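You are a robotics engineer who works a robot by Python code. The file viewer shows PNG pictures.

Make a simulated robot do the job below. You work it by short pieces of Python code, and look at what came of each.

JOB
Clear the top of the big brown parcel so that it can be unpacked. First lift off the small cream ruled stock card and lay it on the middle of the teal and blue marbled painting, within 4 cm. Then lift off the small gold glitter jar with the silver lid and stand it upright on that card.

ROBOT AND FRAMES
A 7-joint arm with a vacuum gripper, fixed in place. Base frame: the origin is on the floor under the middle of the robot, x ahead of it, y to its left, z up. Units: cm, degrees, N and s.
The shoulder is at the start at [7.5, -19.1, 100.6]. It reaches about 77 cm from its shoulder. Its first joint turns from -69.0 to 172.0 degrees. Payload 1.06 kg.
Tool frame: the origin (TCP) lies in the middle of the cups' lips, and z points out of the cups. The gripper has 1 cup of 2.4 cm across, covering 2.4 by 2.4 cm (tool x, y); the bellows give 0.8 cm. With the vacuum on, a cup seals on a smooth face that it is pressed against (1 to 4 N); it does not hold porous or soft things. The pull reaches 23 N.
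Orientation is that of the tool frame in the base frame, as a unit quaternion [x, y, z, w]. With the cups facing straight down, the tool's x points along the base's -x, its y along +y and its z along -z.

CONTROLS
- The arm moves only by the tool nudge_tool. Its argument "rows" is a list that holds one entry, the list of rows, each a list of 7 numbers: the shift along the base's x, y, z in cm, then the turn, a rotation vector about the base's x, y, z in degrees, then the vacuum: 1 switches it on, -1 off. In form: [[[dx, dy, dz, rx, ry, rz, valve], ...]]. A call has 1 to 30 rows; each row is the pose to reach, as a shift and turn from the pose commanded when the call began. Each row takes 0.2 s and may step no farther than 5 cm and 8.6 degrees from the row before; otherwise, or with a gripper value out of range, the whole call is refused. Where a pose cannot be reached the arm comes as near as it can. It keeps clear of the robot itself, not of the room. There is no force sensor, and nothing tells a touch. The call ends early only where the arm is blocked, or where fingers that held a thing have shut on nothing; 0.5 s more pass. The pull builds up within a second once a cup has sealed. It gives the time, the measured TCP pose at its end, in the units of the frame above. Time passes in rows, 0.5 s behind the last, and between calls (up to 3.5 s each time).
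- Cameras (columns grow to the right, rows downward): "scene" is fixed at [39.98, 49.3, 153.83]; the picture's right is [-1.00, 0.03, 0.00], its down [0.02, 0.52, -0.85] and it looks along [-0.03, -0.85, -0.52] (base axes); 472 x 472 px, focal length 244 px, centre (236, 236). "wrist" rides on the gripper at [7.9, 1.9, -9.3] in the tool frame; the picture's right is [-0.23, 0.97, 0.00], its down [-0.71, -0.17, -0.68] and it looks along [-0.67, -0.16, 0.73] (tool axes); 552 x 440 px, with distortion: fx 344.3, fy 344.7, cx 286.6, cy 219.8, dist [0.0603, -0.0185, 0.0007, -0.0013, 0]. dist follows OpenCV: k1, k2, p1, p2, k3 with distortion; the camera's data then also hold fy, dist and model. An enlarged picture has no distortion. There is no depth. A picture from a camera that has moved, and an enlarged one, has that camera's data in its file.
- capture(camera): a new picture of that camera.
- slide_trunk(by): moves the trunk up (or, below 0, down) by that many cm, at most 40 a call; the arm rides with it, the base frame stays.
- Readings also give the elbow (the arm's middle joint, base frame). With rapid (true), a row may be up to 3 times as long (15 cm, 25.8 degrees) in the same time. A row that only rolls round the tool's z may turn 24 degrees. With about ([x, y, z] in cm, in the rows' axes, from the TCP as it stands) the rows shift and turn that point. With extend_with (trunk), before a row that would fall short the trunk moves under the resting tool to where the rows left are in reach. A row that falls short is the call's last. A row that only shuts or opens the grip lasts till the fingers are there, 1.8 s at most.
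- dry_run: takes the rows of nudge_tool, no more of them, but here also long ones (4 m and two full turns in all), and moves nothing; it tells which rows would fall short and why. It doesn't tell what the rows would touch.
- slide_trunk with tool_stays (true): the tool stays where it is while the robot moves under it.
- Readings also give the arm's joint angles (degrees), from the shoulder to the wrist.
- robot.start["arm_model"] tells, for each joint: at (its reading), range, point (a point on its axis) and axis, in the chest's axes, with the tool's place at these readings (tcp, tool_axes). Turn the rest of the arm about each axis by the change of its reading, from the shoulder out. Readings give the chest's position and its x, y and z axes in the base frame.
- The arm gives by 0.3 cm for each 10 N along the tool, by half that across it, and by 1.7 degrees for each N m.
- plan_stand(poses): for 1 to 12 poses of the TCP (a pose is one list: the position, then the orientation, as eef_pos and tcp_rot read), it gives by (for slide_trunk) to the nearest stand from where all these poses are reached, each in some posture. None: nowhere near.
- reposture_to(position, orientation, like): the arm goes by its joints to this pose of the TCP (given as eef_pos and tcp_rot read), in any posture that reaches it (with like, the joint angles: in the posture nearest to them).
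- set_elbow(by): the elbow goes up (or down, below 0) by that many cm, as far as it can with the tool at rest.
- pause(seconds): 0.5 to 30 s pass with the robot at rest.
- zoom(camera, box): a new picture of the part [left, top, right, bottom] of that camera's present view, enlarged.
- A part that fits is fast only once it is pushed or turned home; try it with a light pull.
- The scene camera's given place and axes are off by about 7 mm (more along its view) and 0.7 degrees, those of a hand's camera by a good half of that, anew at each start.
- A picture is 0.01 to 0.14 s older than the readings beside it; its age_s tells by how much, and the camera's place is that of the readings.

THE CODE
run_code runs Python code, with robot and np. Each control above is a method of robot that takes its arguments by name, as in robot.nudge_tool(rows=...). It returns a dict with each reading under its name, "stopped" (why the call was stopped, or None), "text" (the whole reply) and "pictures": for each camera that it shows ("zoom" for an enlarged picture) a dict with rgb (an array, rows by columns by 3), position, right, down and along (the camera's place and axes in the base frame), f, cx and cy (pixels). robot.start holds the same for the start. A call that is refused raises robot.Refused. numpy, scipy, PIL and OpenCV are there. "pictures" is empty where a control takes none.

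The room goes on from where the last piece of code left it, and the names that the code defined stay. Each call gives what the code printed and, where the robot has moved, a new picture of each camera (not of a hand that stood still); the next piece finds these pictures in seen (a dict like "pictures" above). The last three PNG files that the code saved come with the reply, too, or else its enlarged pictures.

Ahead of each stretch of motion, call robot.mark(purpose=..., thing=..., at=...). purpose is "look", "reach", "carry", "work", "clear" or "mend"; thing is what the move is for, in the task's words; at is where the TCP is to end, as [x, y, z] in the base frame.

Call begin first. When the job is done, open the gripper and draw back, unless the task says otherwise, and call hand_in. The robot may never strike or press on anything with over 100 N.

Request:
begin()

```text
The code runs in /workdir/runs/start0.
t: 0.0
eef_pos: [19.65, -27.41, 110.87]
tcp_rot: [0.001, 1.0, 0.0, 0.001]
joint angles: [61.7, 118.8, 18.3, 117.3, -39.7, 115.2, -143.5]
elbow: [2.62, -45.21, 115.48]
trunk travel left (down, up): [-29.9, 19.4]
chest position: [5.78, 0.01, 101.74]
chest axes: [[0.8389, -0.0002, -0.5443], [0.0002, 1.0, 0.0], [0.5443, -0.0001, 0.8389]]
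at 0 s; pictures: scene, wrist
```

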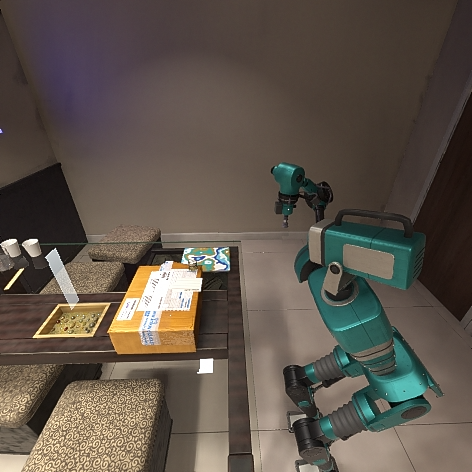

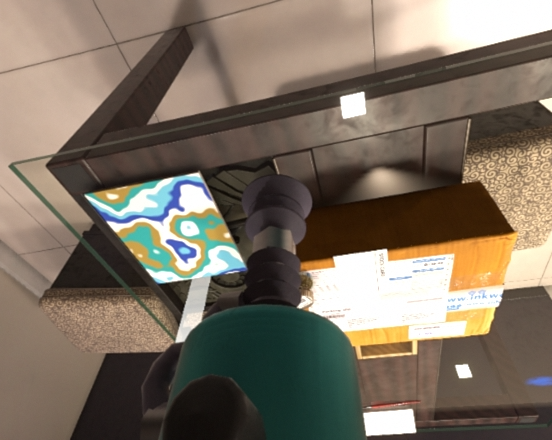

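```python
print(robot.start.keys())
for k,v in robot.start.items():
    if k not in('pictures',): print(k,v)
for c,p in robot.start['pictures'].items():
    print(c,{k:v for k,v in p.items() if k!='rgb'})
z1=robot.zoom(camera='scene',box=[100,230,250,380])
z2=robot.zoom(camera='scene',box=[155,238,235,318])
z3=robot.zoom(camera='wrist',box=[280,170,530,370])
for z in (z1,z2,z3):
    print({k:(v if k!='rgb' else v.shape) for k,v in z['pictures']['zoom'].items()})
```

```text
dict_keys(['stopped', 'text', 't', 'eef_pos', 'tcp_rot', 'joint angles', 'elbow', 'trunk travel left (down, up)', 'chest position', 'chest axes', 'pictures', 'arm_model'])
stopped None
text t: 0.0
eef_pos: [19.65, -27.41, 110.87]
tcp_rot: [0.001, 1.0, 0.0, 0.001]
joint angles: [61.7, 118.8, 18.3, 117.3, -39.7, 115.2, -143.5]
elbow: [2.62, -45.21, 115.48]
trunk travel left (down, up): [-29.9, 19.4]
chest position: [5.78, 0.01, 101.74]
chest axes: [[0.8389, -0.0002, -0.5443], [0.0002, 1.0, 0.0], [0.5443, -0.0001, 0.8389]]
t 0.0
eef_pos [19.65, -27.41, 110.87]
tcp_rot [0.001, 1.0, 0.0, 0.001]
joint angles [61.7, 118.8, 18.3, 117.3, -39.7, 115.2, -143.5]
elbow [2.62, -45.21, 115.48]
trunk travel left (down, up) [-29.9, 19.4]
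chest position [5.78, 0.01, 101.74]
chest axes [[0.8389, -0.0002, -0.5443], [0.0002, 1.0, 0.0], [0.5443, -0.0001, 0.8389]]
arm_model {'at': [61.75, 118.81, 18.34, 117.33, -39.72, 115.16, -143.53], 'range': [[-66.0, 170.0], [-23.0, 147.0], [-147.0, 147.0], [2.0, 144.0], [-164.0, 164.0], [-115.0, 115.0], [-172.0, 172.0]], 'point': [[2.0, -12.44, 0.0], [2.0, -19.14, 0.0], [-1.84, -27.07, 2.06], [-10.21, -45.13, 9.66], [-7.65, -42.39, 18.23], [-3.44, -27.44, 30.58], [-0.44, -27.44, 25.98]], 'axis': [[0.0, -1.0, 0.0], [-0.4733, 0.0, -0.8809], [-0.4245, -0.8763, 0.2281], [-0.8816, 0.4574, 0.1166], [0.3783, 0.537, 0.754], [-0.4977, 0.8048, -0.3234], [0.5456, 0.0006, -0.8381]], 'slides': [False, False, False, False, False, False, False], 'tcp': [6.54, -27.43, 15.25], 'tool_axes': [[-0.8381, 0.0011, -0.5456], [0.0006, 1.0, 0.0011], [0.5456, 0.0006, -0.8381]]}
scene {'position': array([ 39.98,  49.3 , 153.83]), 'right': array([-0.9994,  0.0339,  0.    ]), 'down': array([ 0.0178,  0.5246, -0.8511]), 'along': array([-0.0288, -0.8506, -0.5249]), 'f': 244.1, 'cx': 236.0, 'cy': 236.0, 'age_s': 0.035}
wrist {'position': array([ 11.72, -25.65, 120.1 ]), 'right': array([0.2372, 0.9714, 0.0026]), 'down': array([ 0.707 , -0.1745,  0.6853]), 'along': array([ 0.6662, -0.1607, -0.7283]), 'f': 344.3, 'cx': 286.6, 'cy': 219.8, 'fy': 344.7, 'dist': array([ 0.0603, -0.0185,  0.0007, -0.0013,  0.    ]), 'model': 'radial', 'age_s': 0.027}
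{'position': array([ 39.98,  49.3 , 153.83]), 'right': array([-0.9994,  0.0339,  0.    ]), 'down': array([ 0.0178,  0.5246, -0.8511]), 'along': array([-0.0288, -0.8506, -0.5249]), 'f': 768.2, 'cx': 427.9, 'cy': 18.9, 'age_s': 0.035, 'rgb': (472, 472, 3)}
{'position': array([ 39.98,  49.3 , 153.83]), 'right': array([-0.9994,  0.0339,  0.    ]), 'down': array([ 0.0178,  0.5246, -0.8511]), 'along': array([-0.0288, -0.8506, -0.5249]), 'f': 1440.4, 'cx': 477.9, 'cy': -11.8, 'age_s': 0.035, 'rgb': (472, 472, 3)}
{'position': array([ 11.72, -25.65, 120.1 ]), 'right': array([0.2372, 0.9714, 0.0026]), 'down': array([ 0.707 , -0.1745,  0.6853]), 'along': array([ 0.6662, -0.1607, -0.7283]), 'f': 770.2, 'cx': 17.0, 'cy': 111.0, 'age_s': 0.027, 'rgb': (443, 552, 3)}
at 0 s; pictures: 002_zoom.png, 003_zoom.png, 004_zoom.png
```

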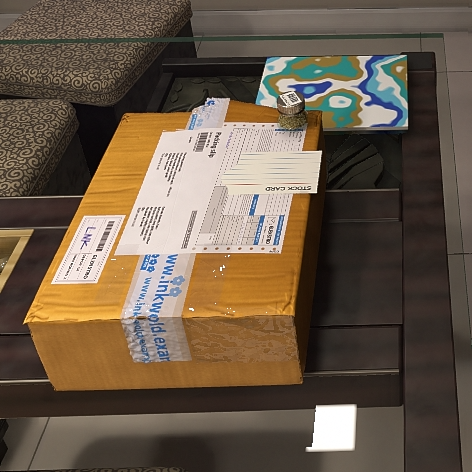

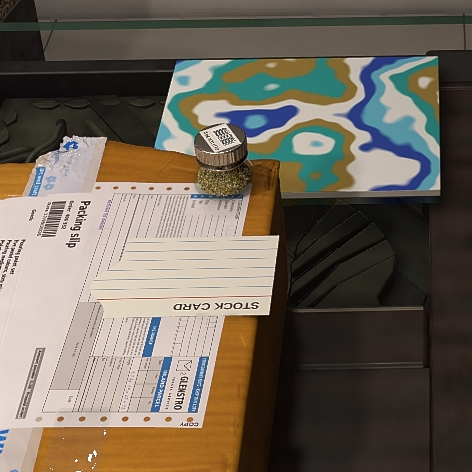

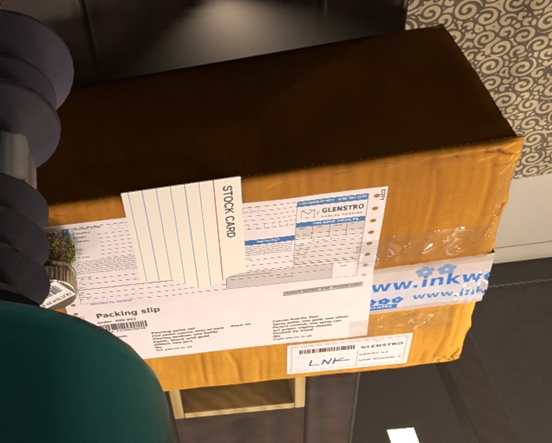

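```python
from PIL import Image
import cv2
def Z(cam,box,name,scale=2):
    p=robot.zoom(camera=cam,box=box)['pictures']['zoom']
    im=Image.fromarray(p['rgb']); im=im.resize((im.width*scale,im.height*scale),Image.LANCZOS); im.save(name)
    q=dict(p); q['f']=p['f']*scale; q['cx']=(p['cx'])*scale; q['cy']=(p['cy'])*scale; q['rgb']=np.array(im)
    print(name,q['rgb'].shape,q['f'],q['cx'],q['cy'])
    return q
sA=Z('scene',[165,255,210,300],'sA.png')
wA=Z('wrist',[320,235,410,307],'wA.png')
wB=Z('wrist',[70,150,260,302],'wB.png')
```

```text
sA.png (944, 944, 3) 5121.6 1489.4 -398.6
wA.png (886, 1104, 3) 4253.4 -411.4 -185.6
wB.png (886, 1104, 3) 2015.8 1249.4 407.0
at 0 s; pictures: sA.png, wA.png, wB.png
```

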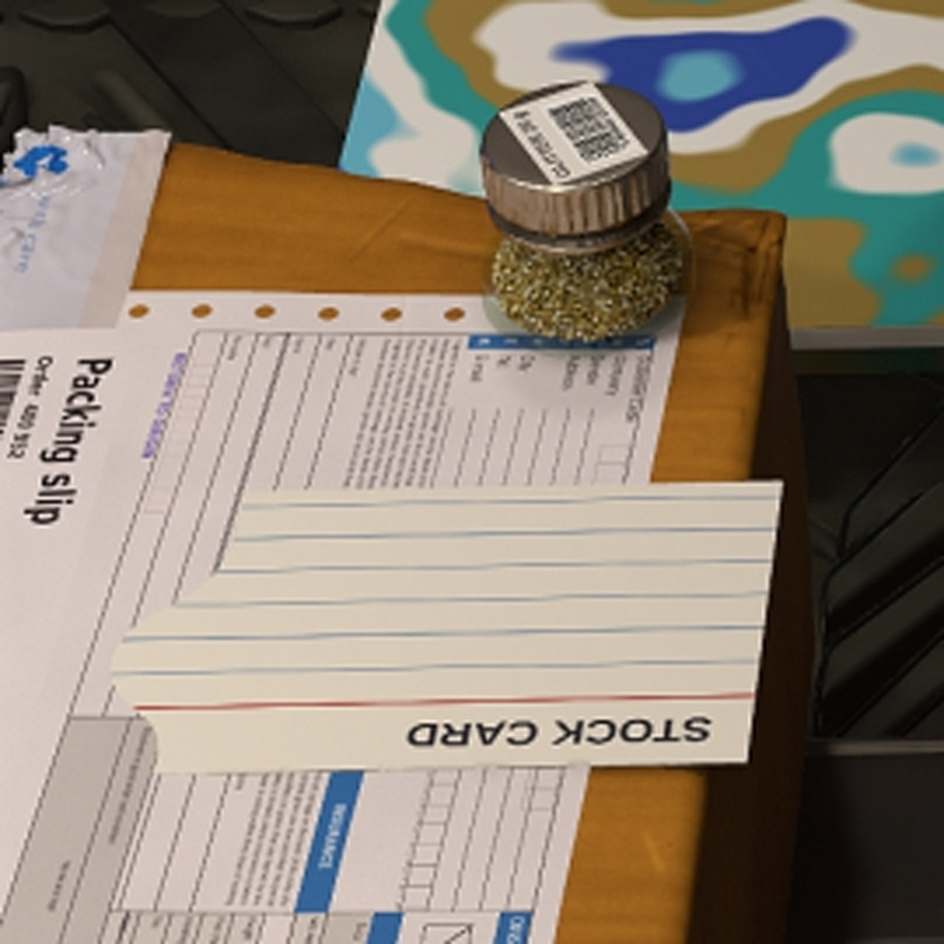

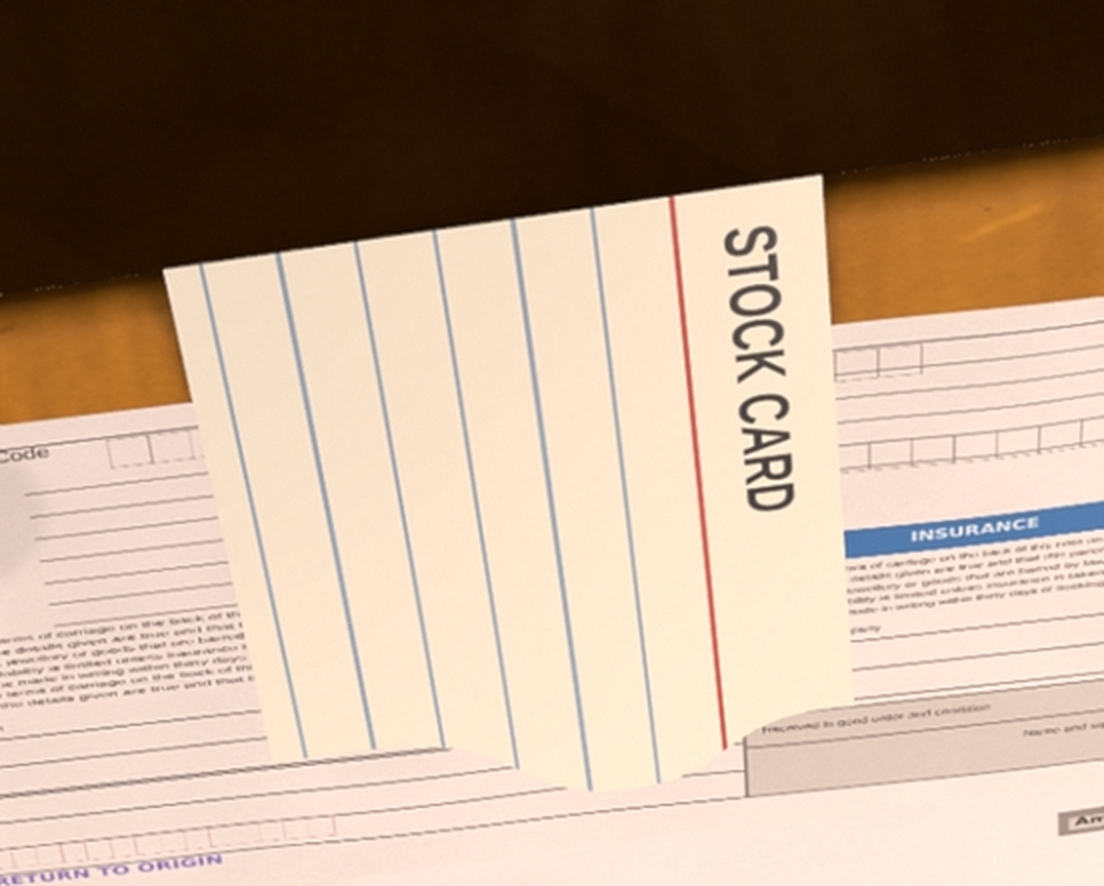

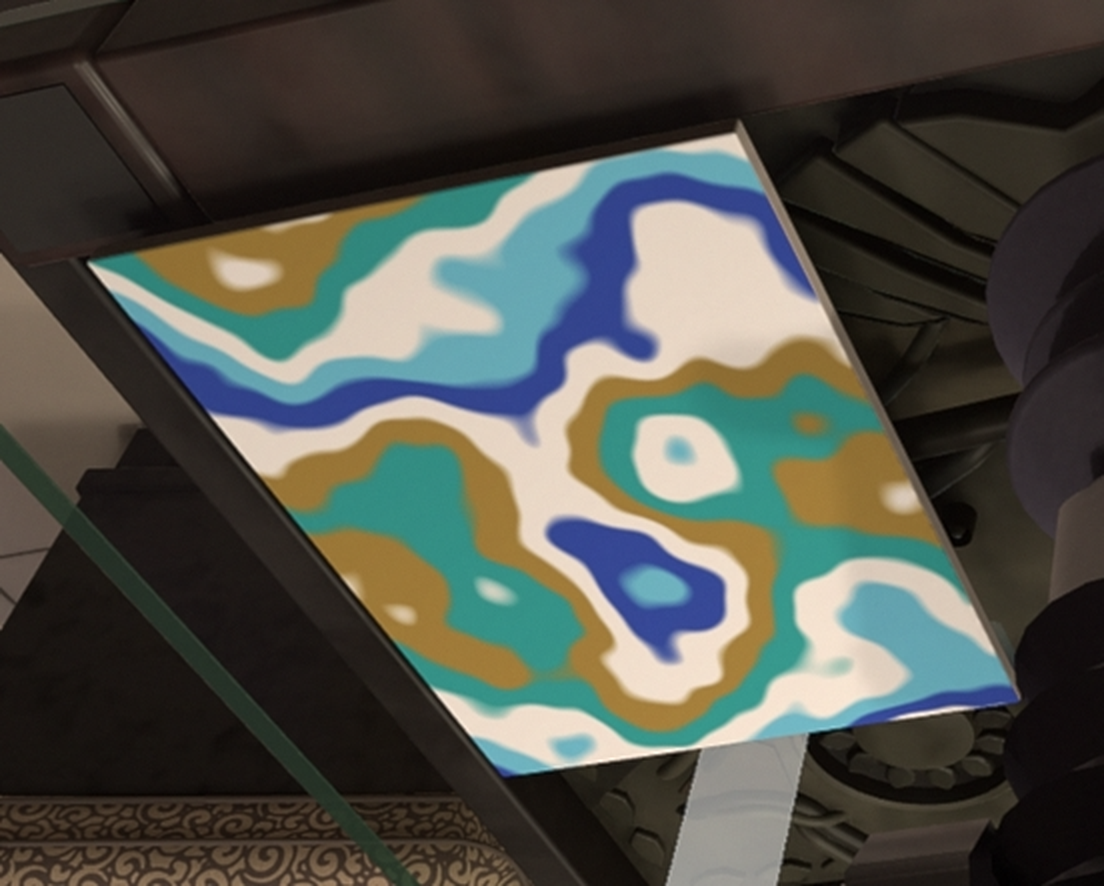

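```python
sB=Z('scene',[176,236,236,296],'sB.png')
wC=Z('wrist',[285,260,345,320],'wC.png')
def ray(p,u,v):
    d=np.array(p['along'])+np.array(p['right'])*(u-p['cx'])/p['f']+np.array(p['down'])*(v-p['cy'])/p['f']
    return np.array(p['position'],float),d/np.linalg.norm(d)
def tri(*rs):
    A=np.zeros((3,3));b=np.zeros(3)
    for o,d in rs:
        M=np.eye(3)-np.outer(d,d);A+=M;b+=M@o
    X=np.linalg.solve(A,b)
    return X,[np.linalg.norm(np.cross(X-o,d)) for o,d in rs]
def onz(r,z):
    o,d=r; return o+d*(z-o[2])/d[2]
def proj(p,X):
    d=np.array(X)-p['position']; a=d@p['along']
    return np.array([p['cx']+p['f']*(d@p['right'])/a,p['cy']+p['f']*(d@p['down'])/a])
np.set_printoptions(precision=2,suppress=True)
for n,a,b in [('card c1',(782,481),(164,269)),('card c2',(747,762),(822,175)),('red near',(755,695),(672,197)),('red far',(135,708),(725,749)),('blue',(122,640),(590,790)),('blue1far',(243,506),(306,757))]:
    print(n,tri(ray(sA,*a),ray(wA,*b)))
for n,a,b in [('blob',(700,76),(655,586)),('blob2',(914,154),(680,450)),('blob3',(912,267),(810,424))]:
    print(n,tri(ray(sA,*a),ray(wB,*b)))
```

```text
sB.png (944, 944, 3) 3841.2 944.0 0.0
wC.png (886, 1104, 3) 5125.8 130.0 -596.0
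card c1 (array([ 51.42, -28.01,  86.27]), [np.float64(0.21314909984917374), np.float64(0.21314909984916391)])
card c2 (array([ 51.44, -20.2 ,  86.38]), [np.float64(0.2428937103614287), np.float64(0.24289371036142682)])
red near (array([ 51.43, -21.95,  86.37]), [np.float64(0.2320293685220041), np.float64(0.23202936852198927)])
red far (array([ 62.94, -22.  ,  86.43]), [np.float64(0.27028504261667324), np.float64(0.27028504261665076)])
blue (array([ 63.54, -23.87,  86.39]), [np.float64(0.26702704996878524), np.float64(0.26702704996878035)])
blue1far (array([ 61.89, -27.6 ,  86.35]), [np.float64(0.2464739970998676), np.float64(0.246473997099866)])
blob (array([ 56.77, -57.25,  74.28]), [np.float64(0.1240771079322931), np.float64(0.12407710793227801)])
blob2 (array([ 51.04, -53.73,  74.27]), [np.float64(0.07640529889415495), np.float64(0.0764052988941618)])
blob3 (array([ 50.83, -49.2 ,  74.36]), [np.float64(0.12522742795473482), np.float64(0.12522742795473119)])
at 0 s; pictures: sB.png, wC.png
```

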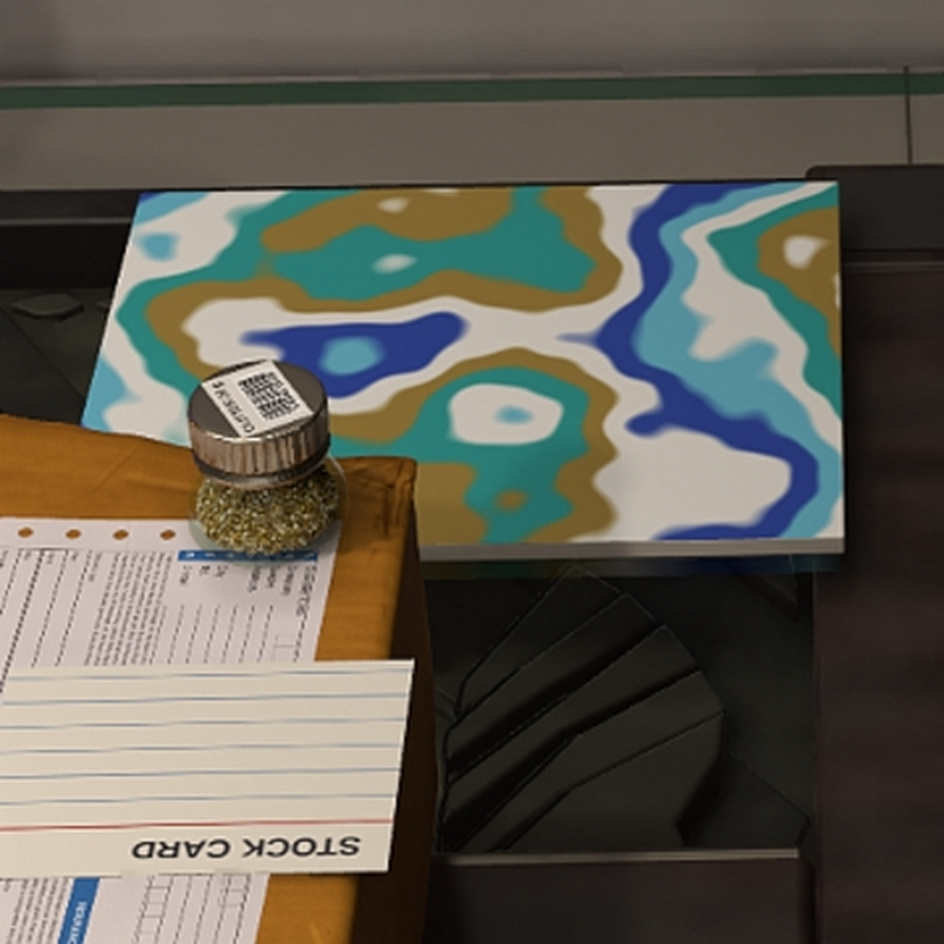

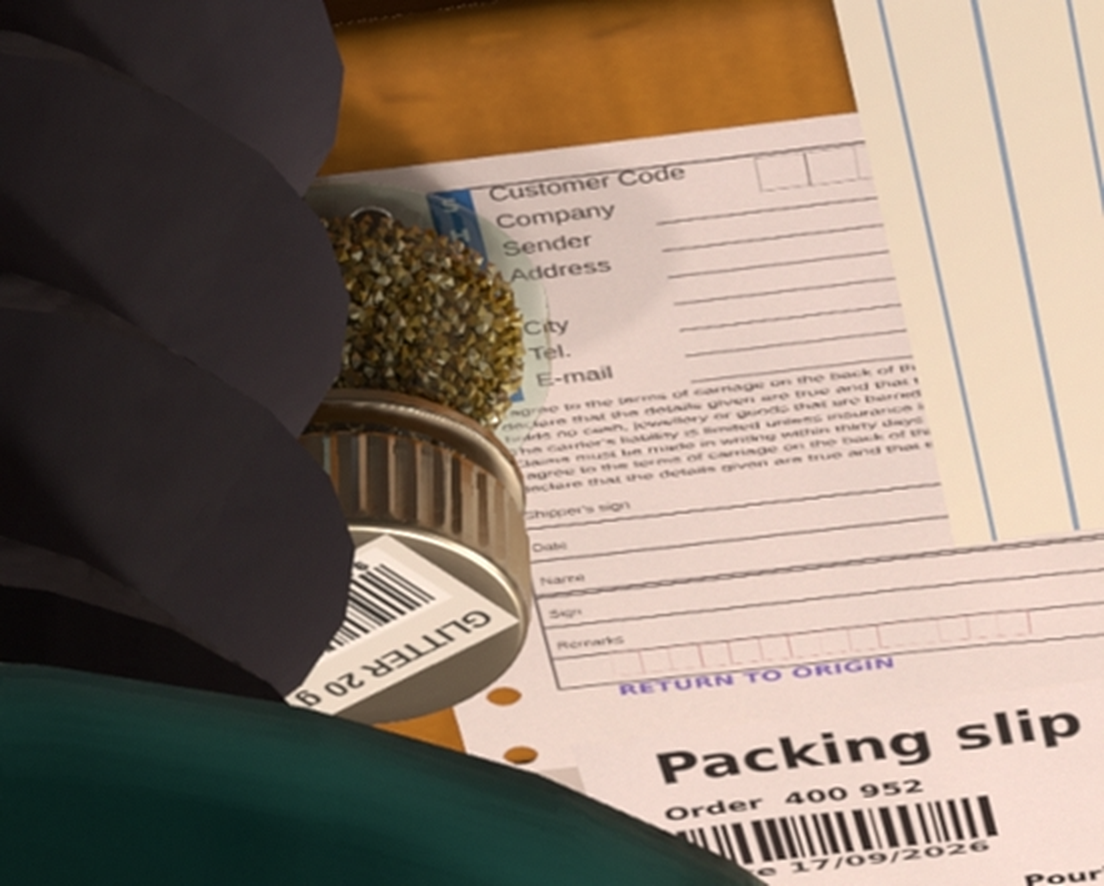

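```python
for n,a,b in [('lab G',(556,185),(517,622)),('lab 2',(644,148),(388,535)),('hole',(202,311),(504,696)),('hole2',(139,311),(520,755))]:
    print(n,tri(ray(sA,*a),ray(wC,*b)))
P=[]
for n,a,b in [('p1',(838,182),(88,262)),('p2',(844,538),(736,133)),('p4',(141,193),(503,776)),('p2b',(844,553),(739,120))]:
    X,e=tri(ray(sB,*a),ray(wB,*b));P.append(X);print(n,X,e)
print(onz(ray(wB,1019,699),74.3))
print('centre',(P[1]+P[2])/2)
for z in (90,90.5,91,91.5): print(z,onz(ray(sA,574,133),z),onz(ray(sA,481,140),z),onz(ray(sA,668,133),z))
q=[0,1,0,0]
print(robot.plan_stand(poses=[[57.5,-24,86.3]+q,[57.5,-24,98]+q,[52,-56,74]+q,[52,-56,92]+q,[56,-34,91]+q])['text'])
```

```text
lab G (array([ 55.95, -32.23,  90.5 ]), [np.float64(0.2483082595618429), np.float64(0.24830825956181451)])
lab 2 (array([ 54.28, -33.25,  90.49]), [np.float64(0.16147099220640226), np.float64(0.1614709922064072)])
hole (array([ 63.76, -33.63,  86.32]), [np.float64(0.2348664606781713), np.float64(0.2348664606781668)])
hole2 (array([ 65.05, -33.68,  86.32]), [np.float64(0.23784477912543006), np.float64(0.23784477912542584)])
p1 [ 39.95 -67.4   74.09] [np.float64(0.045799433126274894), np.float64(0.045799433126281805)]
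p2 [ 40.02 -46.99  74.25] [np.float64(0.1279780766638323), np.float64(0.12797807666383204)]
p4 [ 65.44 -67.55  74.16] [np.float64(0.10176469871656534), np.float64(0.10176469871658365)]
p2b [ 40.03 -47.03  73.59] [np.float64(0.13199543858558585), np.float64(0.13199543858559049)]
[ 65.68 -47.26  74.3 ]
centre [ 52.73 -57.27  74.2 ]
90 [ 55.77 -34.2   90.  ] [ 57.63 -34.03  90.  ] [ 53.86 -34.13  90.  ]
90.5 [ 55.64 -33.54  90.5 ] [ 57.49 -33.38  90.5 ] [ 53.75 -33.48  90.5 ]
91 [ 55.52 -32.89  91.  ] [ 57.35 -32.72  91.  ] [ 53.64 -32.83  91.  ]
91.5 [ 55.4  -32.24  91.5 ] [ 57.21 -32.07  91.5 ] [ 53.53 -32.17  91.5 ]
by: None
at 0 s; pictures: scene, wrist
```

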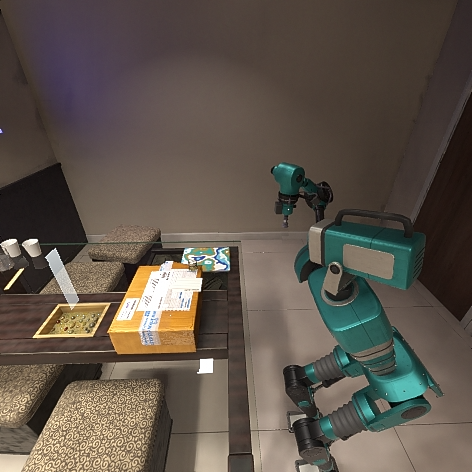

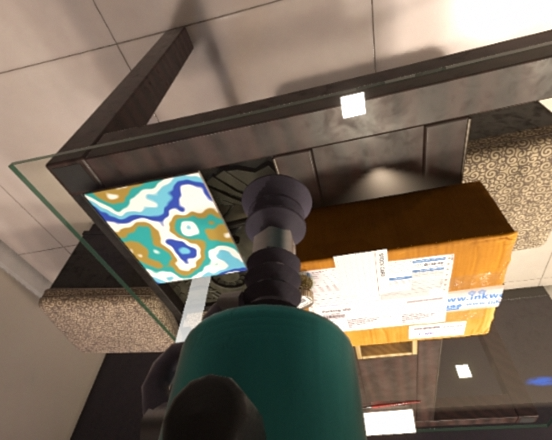

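```python
from scipy.spatial.transform import Rotation as R
R0=R.from_quat([0,1,0,0])
def Q(yaw): return list((R.from_euler('z',yaw,degrees=True)*R0).as_quat())
pts={'card':[57.5,-24,86.3],'cardup':[57.5,-24,96],'paint':[52.7,-57.3,74],'paintup':[52.7,-57.3,92],'paintjar':[52.7,-57.3,78.5],'jar':[55.6,-33.5,90.5],'jarup':[55.6,-33.5,95]}
for n,p in pts.items():
    print(n,[robot.plan_stand(poses=[p+Q(y)])['text'] for y in (0,-45,45)])
e=np.array(robot.start['eef_pos'])
for n,p in pts.items():
    print(n,robot.dry_run(rows=[[list(np.array(p)-e)+[0,0,0,-1]]])['text'])
```

```text
card ['by: 0.0', 'by: 0.0', 'by: 0.0']
cardup ['by: 0.0', 'by: 0.0', 'by: 0.0']
paint ['by: None', 'by: None', 'by: None']
paintup ['by: None', 'by: None', 'by: None']
paintjar ['by: None', 'by: None', 'by: None']
jar ['by: 0.0', 'by: 0.0', 'by: 0.0']
jarup ['by: 0.0', 'by: 0.0', 'by: 0.0']
card every row is in reach
cardup every row is in reach
paint would fall short: row 1 (row 1: joint 7 at its end (1 is at the shoulder); short by 27.6 cm and 0.0 degrees; another posture of the arm reaches the last pose; with extend_with the robot looks for a place from which the rows are in reach)
paintup would fall short: row 1 (row 1: joint 6, 7 at its end (1 is at the shoulder); short by 24.1 cm and 0.0 degrees; no clear posture reaches the last pose from here; it does with the tool turned by [-11.0, -11.0, 0.0] degrees about the base axes; with extend_with the robot looks for a place from which the rows are in reach)
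paintjar would fall short: row 1 (row 1: joint 7 at its end (1 is at the shoulder); short by 26.9 cm and 0.0 degrees; another posture of the arm reaches the last pose; with extend_with the robot looks for a place from which the rows are in reach)
jar every row is in reach
jarup would fall short: row 1 (row 1: joint 7 at its end (1 is at the shoulder); short by 0.8 cm and 0.0 degrees; another posture of the arm reaches the last pose; with extend_with the robot looks for a place from which the rows are in reach)
at 0 s; pictures: scene, wrist
```

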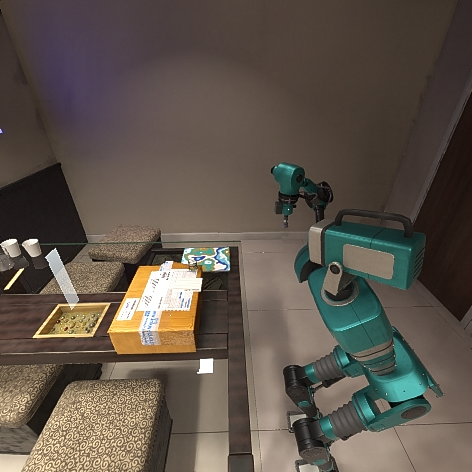

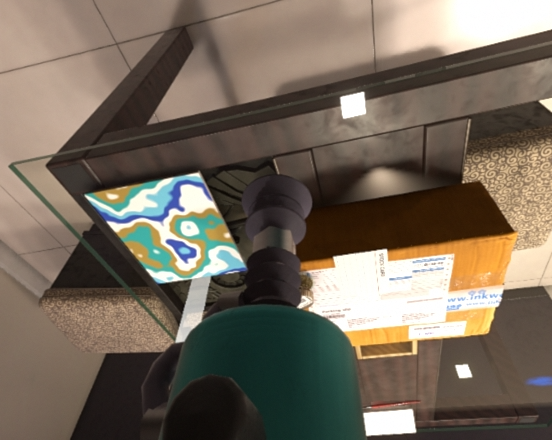

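```python
am=robot.start['arm_model']
at=np.array(am['at']);PT=np.array(am['point']);AX=np.array(am['axis']);AX/=np.linalg.norm(AX,axis=1)[:,None]
RG=np.array(am['range'])
CP=np.array(robot.start['chest position']);CA=np.array(robot.start['chest axes']).T
def fk(qj,cp=None,ca=None):
    cp=CP if cp is None else cp; ca=CA if ca is None else ca
    Rm=np.eye(3);t=np.zeros(3);pts=[]
    for i in range(7):
        pts.append(Rm@PT[i]+t)
        Ri=R.from_rotvec(AX[i]*np.radians(qj[i]-at[i])).as_matrix()
        t=t+Rm@(PT[i]-Ri@PT[i]);Rm=Rm@Ri
    tcp=Rm@np.array(am['tcp'])+t;ta=Rm@np.array(am['tool_axes']).T
    return cp+ca@tcp,ca@ta,np.array([cp+ca@p for p in pts])
print(fk(at))
for yaw in (-150,-120,-90,-60,-30,30,60,90,120,150):
    rows=[list(np.array(p)-e)+[0,0,yaw,-1] for p in ([57.5,-24,96],[57.5,-24,86.3],[57.5,-24,89],[45,-30,89],[45,-50,85],[52.7,-57.3,78],[52.7,-57.3,74])]
    print(yaw,robot.dry_run(rows=[rows])['text'])
for n in ('paint','paintjar','paintup'):
    print(n,[(y,robot.plan_stand(poses=[pts[n]+Q(y)])['text']) for y in range(-180,180,30)])
```

```text
(array([ 19.56, -27.42, 110.97]), array([[-1.,  0.,  0.],
       [ 0.,  1.,  0.],
       [-0.,  0., -1.]]), array([[  7.46, -12.43, 100.65],
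       [  7.45, -19.13, 100.65],
       [  5.35, -27.06, 104.47],
       [  2.46, -45.12, 115.4 ],
       [  9.28, -42.38, 121.2 ],
       [ 19.53, -27.43, 129.27],
       [ 19.55, -27.43, 123.77]]))
-150 would fall short: row 6 (row 6: joint 4 at its end (1 is at the shoulder); short by 1.1 cm and 0.0 degrees; another posture of the arm reaches the last pose; with extend_with the robot looks for a place from which the rows are in reach)
-120 would fall short: row 6, 7 (row 6: the arm is stretched; short by 1.1 cm and 0.0 degrees; another posture of the arm reaches the last pose; with extend_with the robot looks for a place from which the rows are in reach)
-90 would fall short: row 6 (row 6: the arm is stretched; short by 1.1 cm and 0.0 degrees; another posture of the arm reaches the last pose; with extend_with the robot looks for a place from which the rows are in reach)
-60 would fall short: row 6, 7 (row 6: joint 4 at its end (1 is at the shoulder); short by 1.1 cm and 0.0 degrees; another posture of the arm reaches the last pose; with extend_with the robot looks for a place from which the rows are in reach)
-30 would fall short: row 6, 7 (row 6: joint 7 at its end (1 is at the shoulder); short by 6.3 cm and 0.0 degrees; another posture of the arm reaches the last pose; with extend_with the robot looks for a place from which the rows are in reach)
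30 would fall short: row 1, 2, 3, 4, 5, 6, 7 (row 1: joint 6, 7 at its end (1 is at the shoulder); short by 9.0 cm and 7.0 degrees; another posture of the arm reaches the last pose; with extend_with the robot looks for a place from which the rows are in reach)
60 would fall short: row 1, 2, 3, 4, 5, 6, 7 (row 1: joint 6, 7 at its end (1 is at the shoulder); short by 18.2 cm and 27.0 degrees; the last pose is in reach with the trunk moved by -5.0 cm; with extend_with the robot looks for a place from which the rows are in reach)
90 would fall short: row 1, 2, 3, 4, 5, 6, 7 (row 1: joint 6, 7 at its end (1 is at the shoulder); short by 24.3 cm and 54.0 degrees; the last pose is in reach with the trunk moved by -5.0 cm; with extend_with the robot looks for a place from which the rows are in reach)
120 would fall short: row 1, 2, 3, 4, 5, 6, 7 (row 1: joint 6, 7 at its end (1 is at the shoulder); short by 28.1 cm and 82.0 degrees; the last pose is in reach with the trunk moved by -5.0 cm; with extend_with the robot looks for a place from which the rows are in reach)
150 would fall short: row 1, 2, 3, 4, 5, 6, 7 (row 1: joint 6, 7 at its end (1 is at the shoulder); short by 30.5 cm and 112.0 degrees; the last pose is in reach with the trunk moved by -5.0 cm; with extend_with the robot looks for a place from which the rows are in reach)
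paint [(-180, 'by: None'), (-150, 'by: None'), (-120, 'by: None'), (-90, 'by: None'), (-60, 'by: None'), (-30, 'by: None'), (0, 'by: None'), (30, 'by: None'), (60, 'by: None'), (90, 'by: None'), (120, 'by: None'), (150, 'by: None')]
paintjar [(-180, 'by: None'), (-150, 'by: None'), (-120, 'by: None'), (-90, 'by: None'), (-60, 'by: None'), (-30, 'by: None'), (0, 'by: None'), (30, 'by: None'), (60, 'by: None'), (90, 'by: None'), (120, 'by: None'), (150, 'by: None')]
paintup [(-180, 'by: None'), (-150, 'by: None'), (-120, 'by: None'), (-90, 'by: None'), (-60, 'by: None'), (-30, 'by: None'), (0, 'by: None'), (30, 'by: None'), (60, 'by: None'), (90, 'by: None'), (120, 'by: None'), (150, 'by: None')]
at 0 s; pictures: scene, wrist
```

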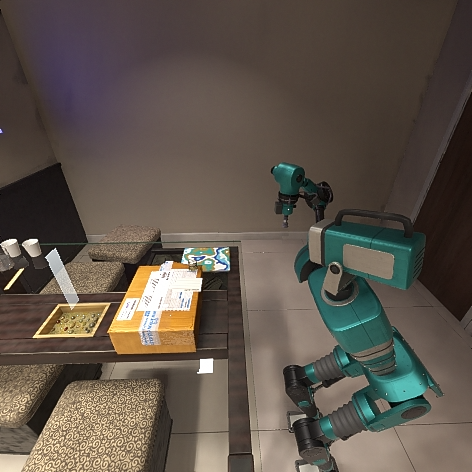

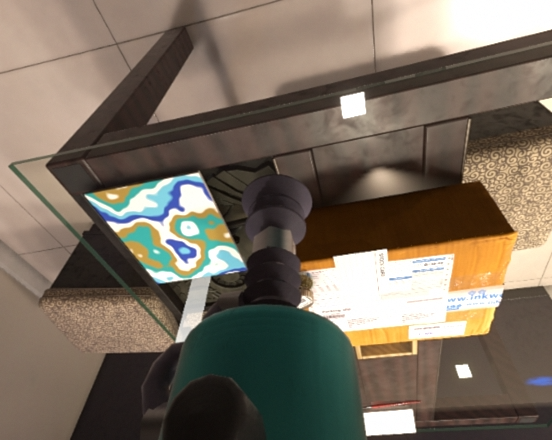

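```python
S=np.array([7.45,-19.13]);C=np.array([52.73,-57.27]);u=(C-S)/np.linalg.norm(C-S);print(u,np.linalg.norm(C-S))
for back in (0,0.5,1,1.5,2,2.5,3,4,5):
    p=C-u*back
    print(back,p,[robot.plan_stand(poses=[[p[0],p[1],z]+Q(-70)])['text'] for z in (60,65,70,74,78.5,82,86)])
for back in (0,0.5,1,1.5,2,2.5,3):
    p=C-u*back
    rows=[list(np.array(pp)-e)+[0,0,-70,-1] for pp in ([57.5,-24,96],[57.5,-24,86.3],[57.5,-24,89],[45,-30,89],[45,-50,85],[*p,78],[*p,73.8])]
    print(back,robot.dry_run(rows=[rows])['text'])
for j4 in (2,5,10,15,20,25,30,40,50):
    qq=at.copy();qq[3]=j4;_,_,pp=fk(qq);print(j4,np.linalg.norm(pp[5]-pp[1]))
```

```text
[ 0.76 -0.64] 59.20251683839125
0 [ 52.73 -57.27] ['by: -20.0', 'by: -20.0', 'by: -20.0', 'by: None', 'by: None', 'by: None', 'by: None']
0.5 [ 52.35 -56.95] ['by: -20.0', 'by: -20.0', 'by: -20.0', 'by: -20.0', 'by: None', 'by: None', 'by: None']
1 [ 51.97 -56.63] ['by: -20.0', 'by: -20.0', 'by: -20.0', 'by: -20.0', 'by: None', 'by: None', 'by: None']
1.5 [ 51.58 -56.3 ] ['by: -20.0', 'by: -20.0', 'by: -20.0', 'by: -20.0', 'by: -10.0', 'by: None', 'by: None']
2 [ 51.2  -55.98] ['by: -20.0', 'by: -20.0', 'by: -20.0', 'by: -20.0', 'by: -10.0', 'by: -10.0', 'by: None']
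2.5 [ 50.82 -55.66] ['by: -20.0', 'by: -20.0', 'by: -20.0', 'by: -20.0', 'by: -10.0', 'by: -10.0', 'by: None']
3 [ 50.44 -55.34] ['by: -20.0', 'by: -20.0', 'by: -20.0', 'by: -20.0', 'by: -10.0', 'by: -10.0', 'by: 0.0']
4 [ 49.67 -54.69] ['by: -20.0', 'by: -20.0', 'by: -20.0', 'by: -20.0', 'by: -10.0', 'by: -10.0', 'by: 0.0']
5 [ 48.91 -54.05] ['by: -20.0', 'by: -20.0', 'by: -20.0', 'by: -20.0', 'by: -10.0', 'by: -10.0', 'by: 0.0']
0 would fall short: row 6 (row 6: joint 4 at its end (1 is at the shoulder); short by 1.1 cm and 0.0 degrees; the last pose is in reach with the trunk moved by -5.0 cm; with extend_with the robot looks for a place from which the rows are in reach)
0.5 would fall short: row 6 (row 6: joint 4 at its end (1 is at the shoulder); short by 0.6 cm and 0.0 degrees; another posture of the arm reaches the last pose; with extend_with the robot looks for a place from which the rows are in reach)
1 every row is in reach
1.5 every row is in reach
2 every row is in reach
2.5 every row is in reach
3 every row is in reach
2 58.31914191284474
5 58.31968541443116
10 58.23248660183131
15 58.035322656739645
20 57.72857762036063
25 57.31284932671738
30 56.788948575895496
40 55.42093086273264
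50 53.63522217740981
at 0 s; pictures: scene, wrist
```

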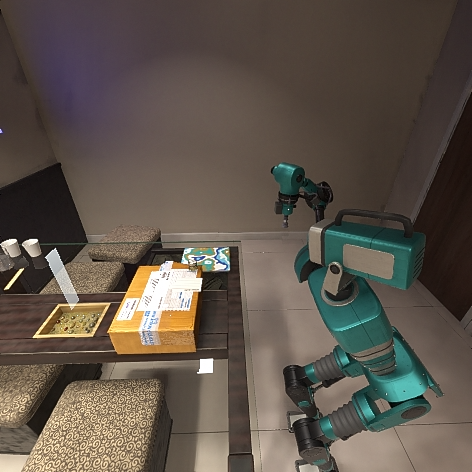

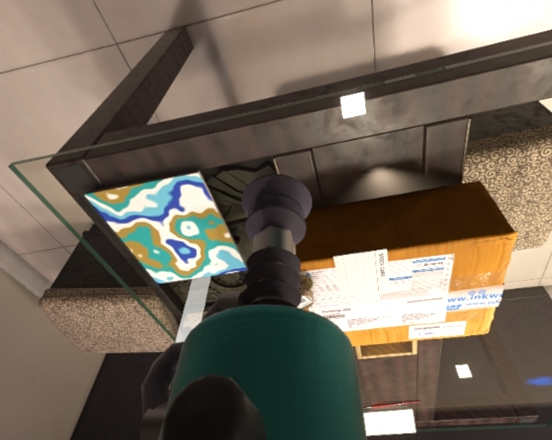

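```python
sG=Z('scene',[255,155,335,235],'sG.png')
wG=Z('wrist',[195,160,365,320],'wG.png')
w0=robot.capture(camera='wrist')['pictures']['wrist']
wP=Z('wrist',[300,225,480,345],'wP.png')
print(onz(ray(sA,782,212),86.2),onz(ray(sA,170,143),86.2))
print(proj(sG,e))
```

```text
sG.png (944, 944, 3) 2880.8 -224.2 955.8
wG.png (886, 1104, 3) 1916.0 587.4 331.8
wP.png (886, 1104, 3) 2145.2 -83.6 40.6
[ 52.   -36.29  86.2 ] [ 65.34 -39.11  86.2 ]
[353.28 824.1 ]
at 0 s; pictures: sG.png, wG.png, wP.png
```

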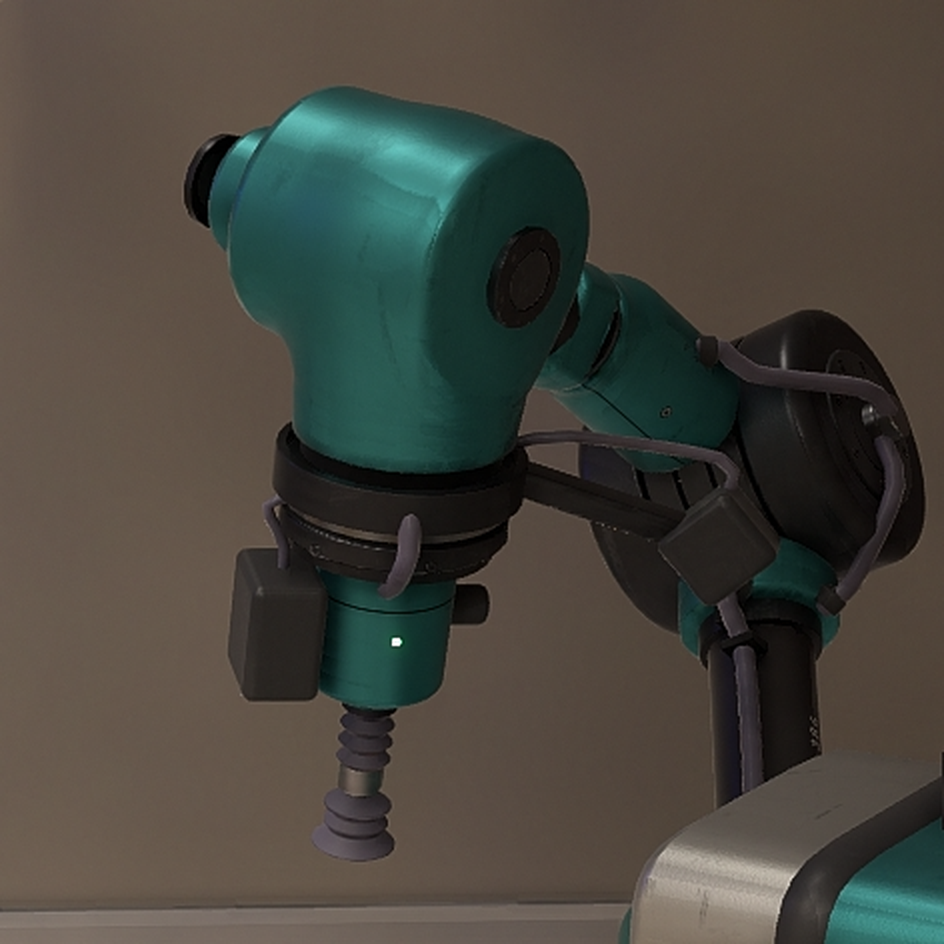

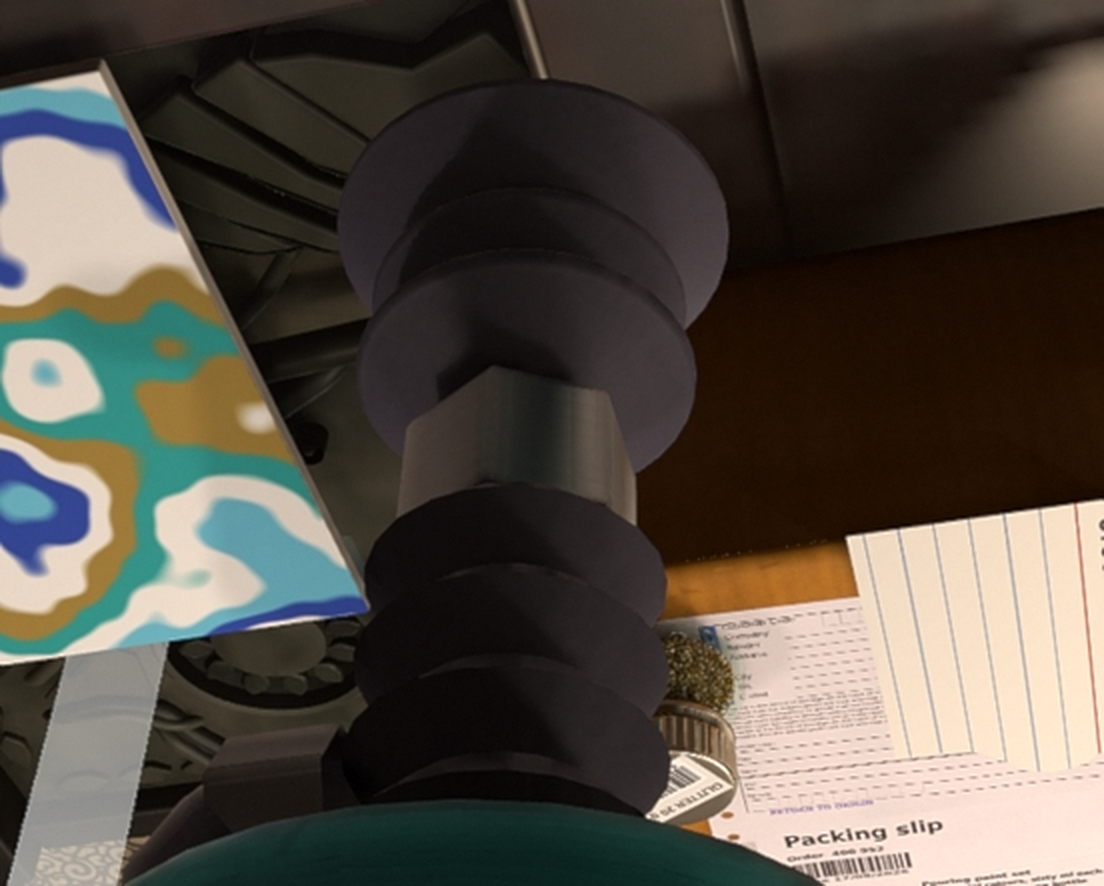

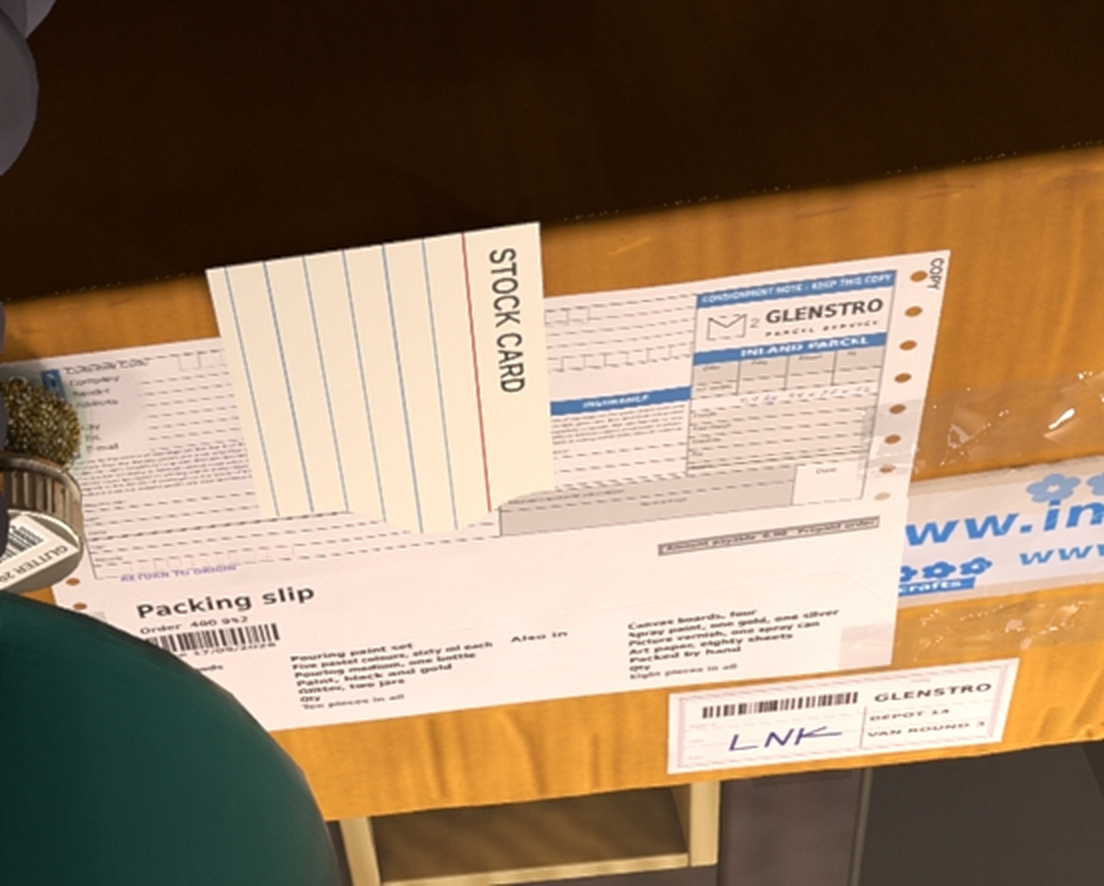

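```python
from scipy.interpolate import CubicSpline, PchipInterpolator
cmd=np.array(robot.start['eef_pos'],float)
def bez(P,n=400):
    from math import comb
    P=np.array(P,float);k=len(P)-1;t=np.linspace(0,1,n)[:,None]
    return sum(comb(k,i)*t**i*(1-t)**(k-i)*P[i] for i in range(k+1))
def sample(curve,n):
    s=np.r_[0,np.cumsum(np.linalg.norm(np.diff(curve,axis=0),axis=1))];s/=s[-1]
    t=np.arange(1,n+1)/n;w=3*t**2-2*t**3
    return np.stack([np.interp(w,s,curve[:,i]) for i in range(3)],1),w
def mk(path,yaws,valves):
    n=len(path);yaws=np.broadcast_to(yaws,n);valves=np.broadcast_to(valves,n)
    return [[float(x) for x in (p-cmd)]+[0.,0.,float(y),int(v)] for p,y,v in zip(path,yaws,valves)]
def go(rows,**k):
    global cmd,last
    last=robot.nudge_tool(rows=[rows],**k);print(last['text'],last['stopped'])
    cmd=cmd+np.array(rows[-1][:3]);print('cmd',cmd)
    return last
H=np.array([56.5,-24.1,92.5])
path,w=sample(bez([cmd,[50,-24.1,106],H]),15)
rows=mk(path,-70*w,-1)
d=robot.dry_run(rows=[rows])['text'];print(d)
if 'every row' in d:
    robot.mark(purpose='reach',thing='small cream ruled stock card',at=[56.5,-24.1,86.2])
    go(rows)
```

```text
every row is in reach
t: 3.5
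eef_pos: [56.42, -24.04, 92.56]
tcp_rot: [0.572, 0.82, -0.002, 0.001]
joint angles: [-24.4, 145.3, 45.4, 62.4, -55.5, 82.8, -95.3]
elbow: [30.47, -34.47, 112.79]
joints allow a turn about the tool's z of: [260.0, -80.0]
trunk travel left (down, up): [-29.9, 19.4]
chest position: [5.79, 0.0, 101.58]
chest axes: [[0.8385, 0.0, -0.5449], [0.0, 1.0, 0.0], [0.5449, 0.0, 0.8385]] None
cmd [ 56.5 -24.1  92.5]
at 3 s; pictures: scene, wrist
```

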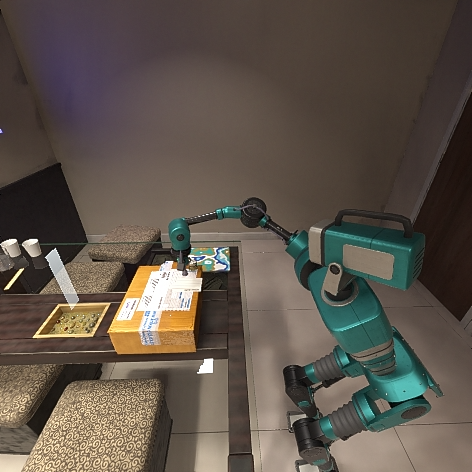

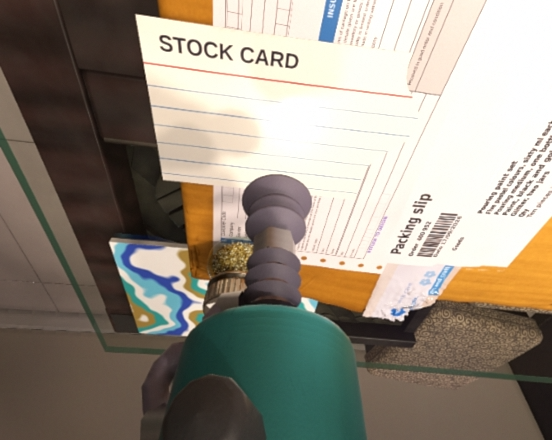

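```python
r1=last
w1a=Z('wrist',[120,0,440,256],'w1a.png')
w1b=Z('wrist',[95,215,265,351],'w1b.png')
s1=Z('scene',[165,255,210,300],'s1.png')
print({k:v for k,v in w1a.items() if k!='rgb'})
print(proj(s1,r1['eef_pos']))
```

```text
w1a.png (886, 1104, 3) 1202.8 573.2 755.8
w1b.png (886, 1104, 3) 2264.8 1240.8 31.2
s1.png (944, 944, 3) 5121.6 1489.4 -398.6
{'position': array([ 55.64, -15.95, 101.68]), 'right': array([0.99, 0.12, 0.  ]), 'down': array([ 0.08, -0.72,  0.69]), 'along': array([ 0.08, -0.68, -0.73]), 'f': 1202.8, 'cx': 573.2, 'cy': 755.8, 'age_s': 0.017}
[459.51 361.74]
at 3 s; pictures: w1a.png, w1b.png, s1.png
```

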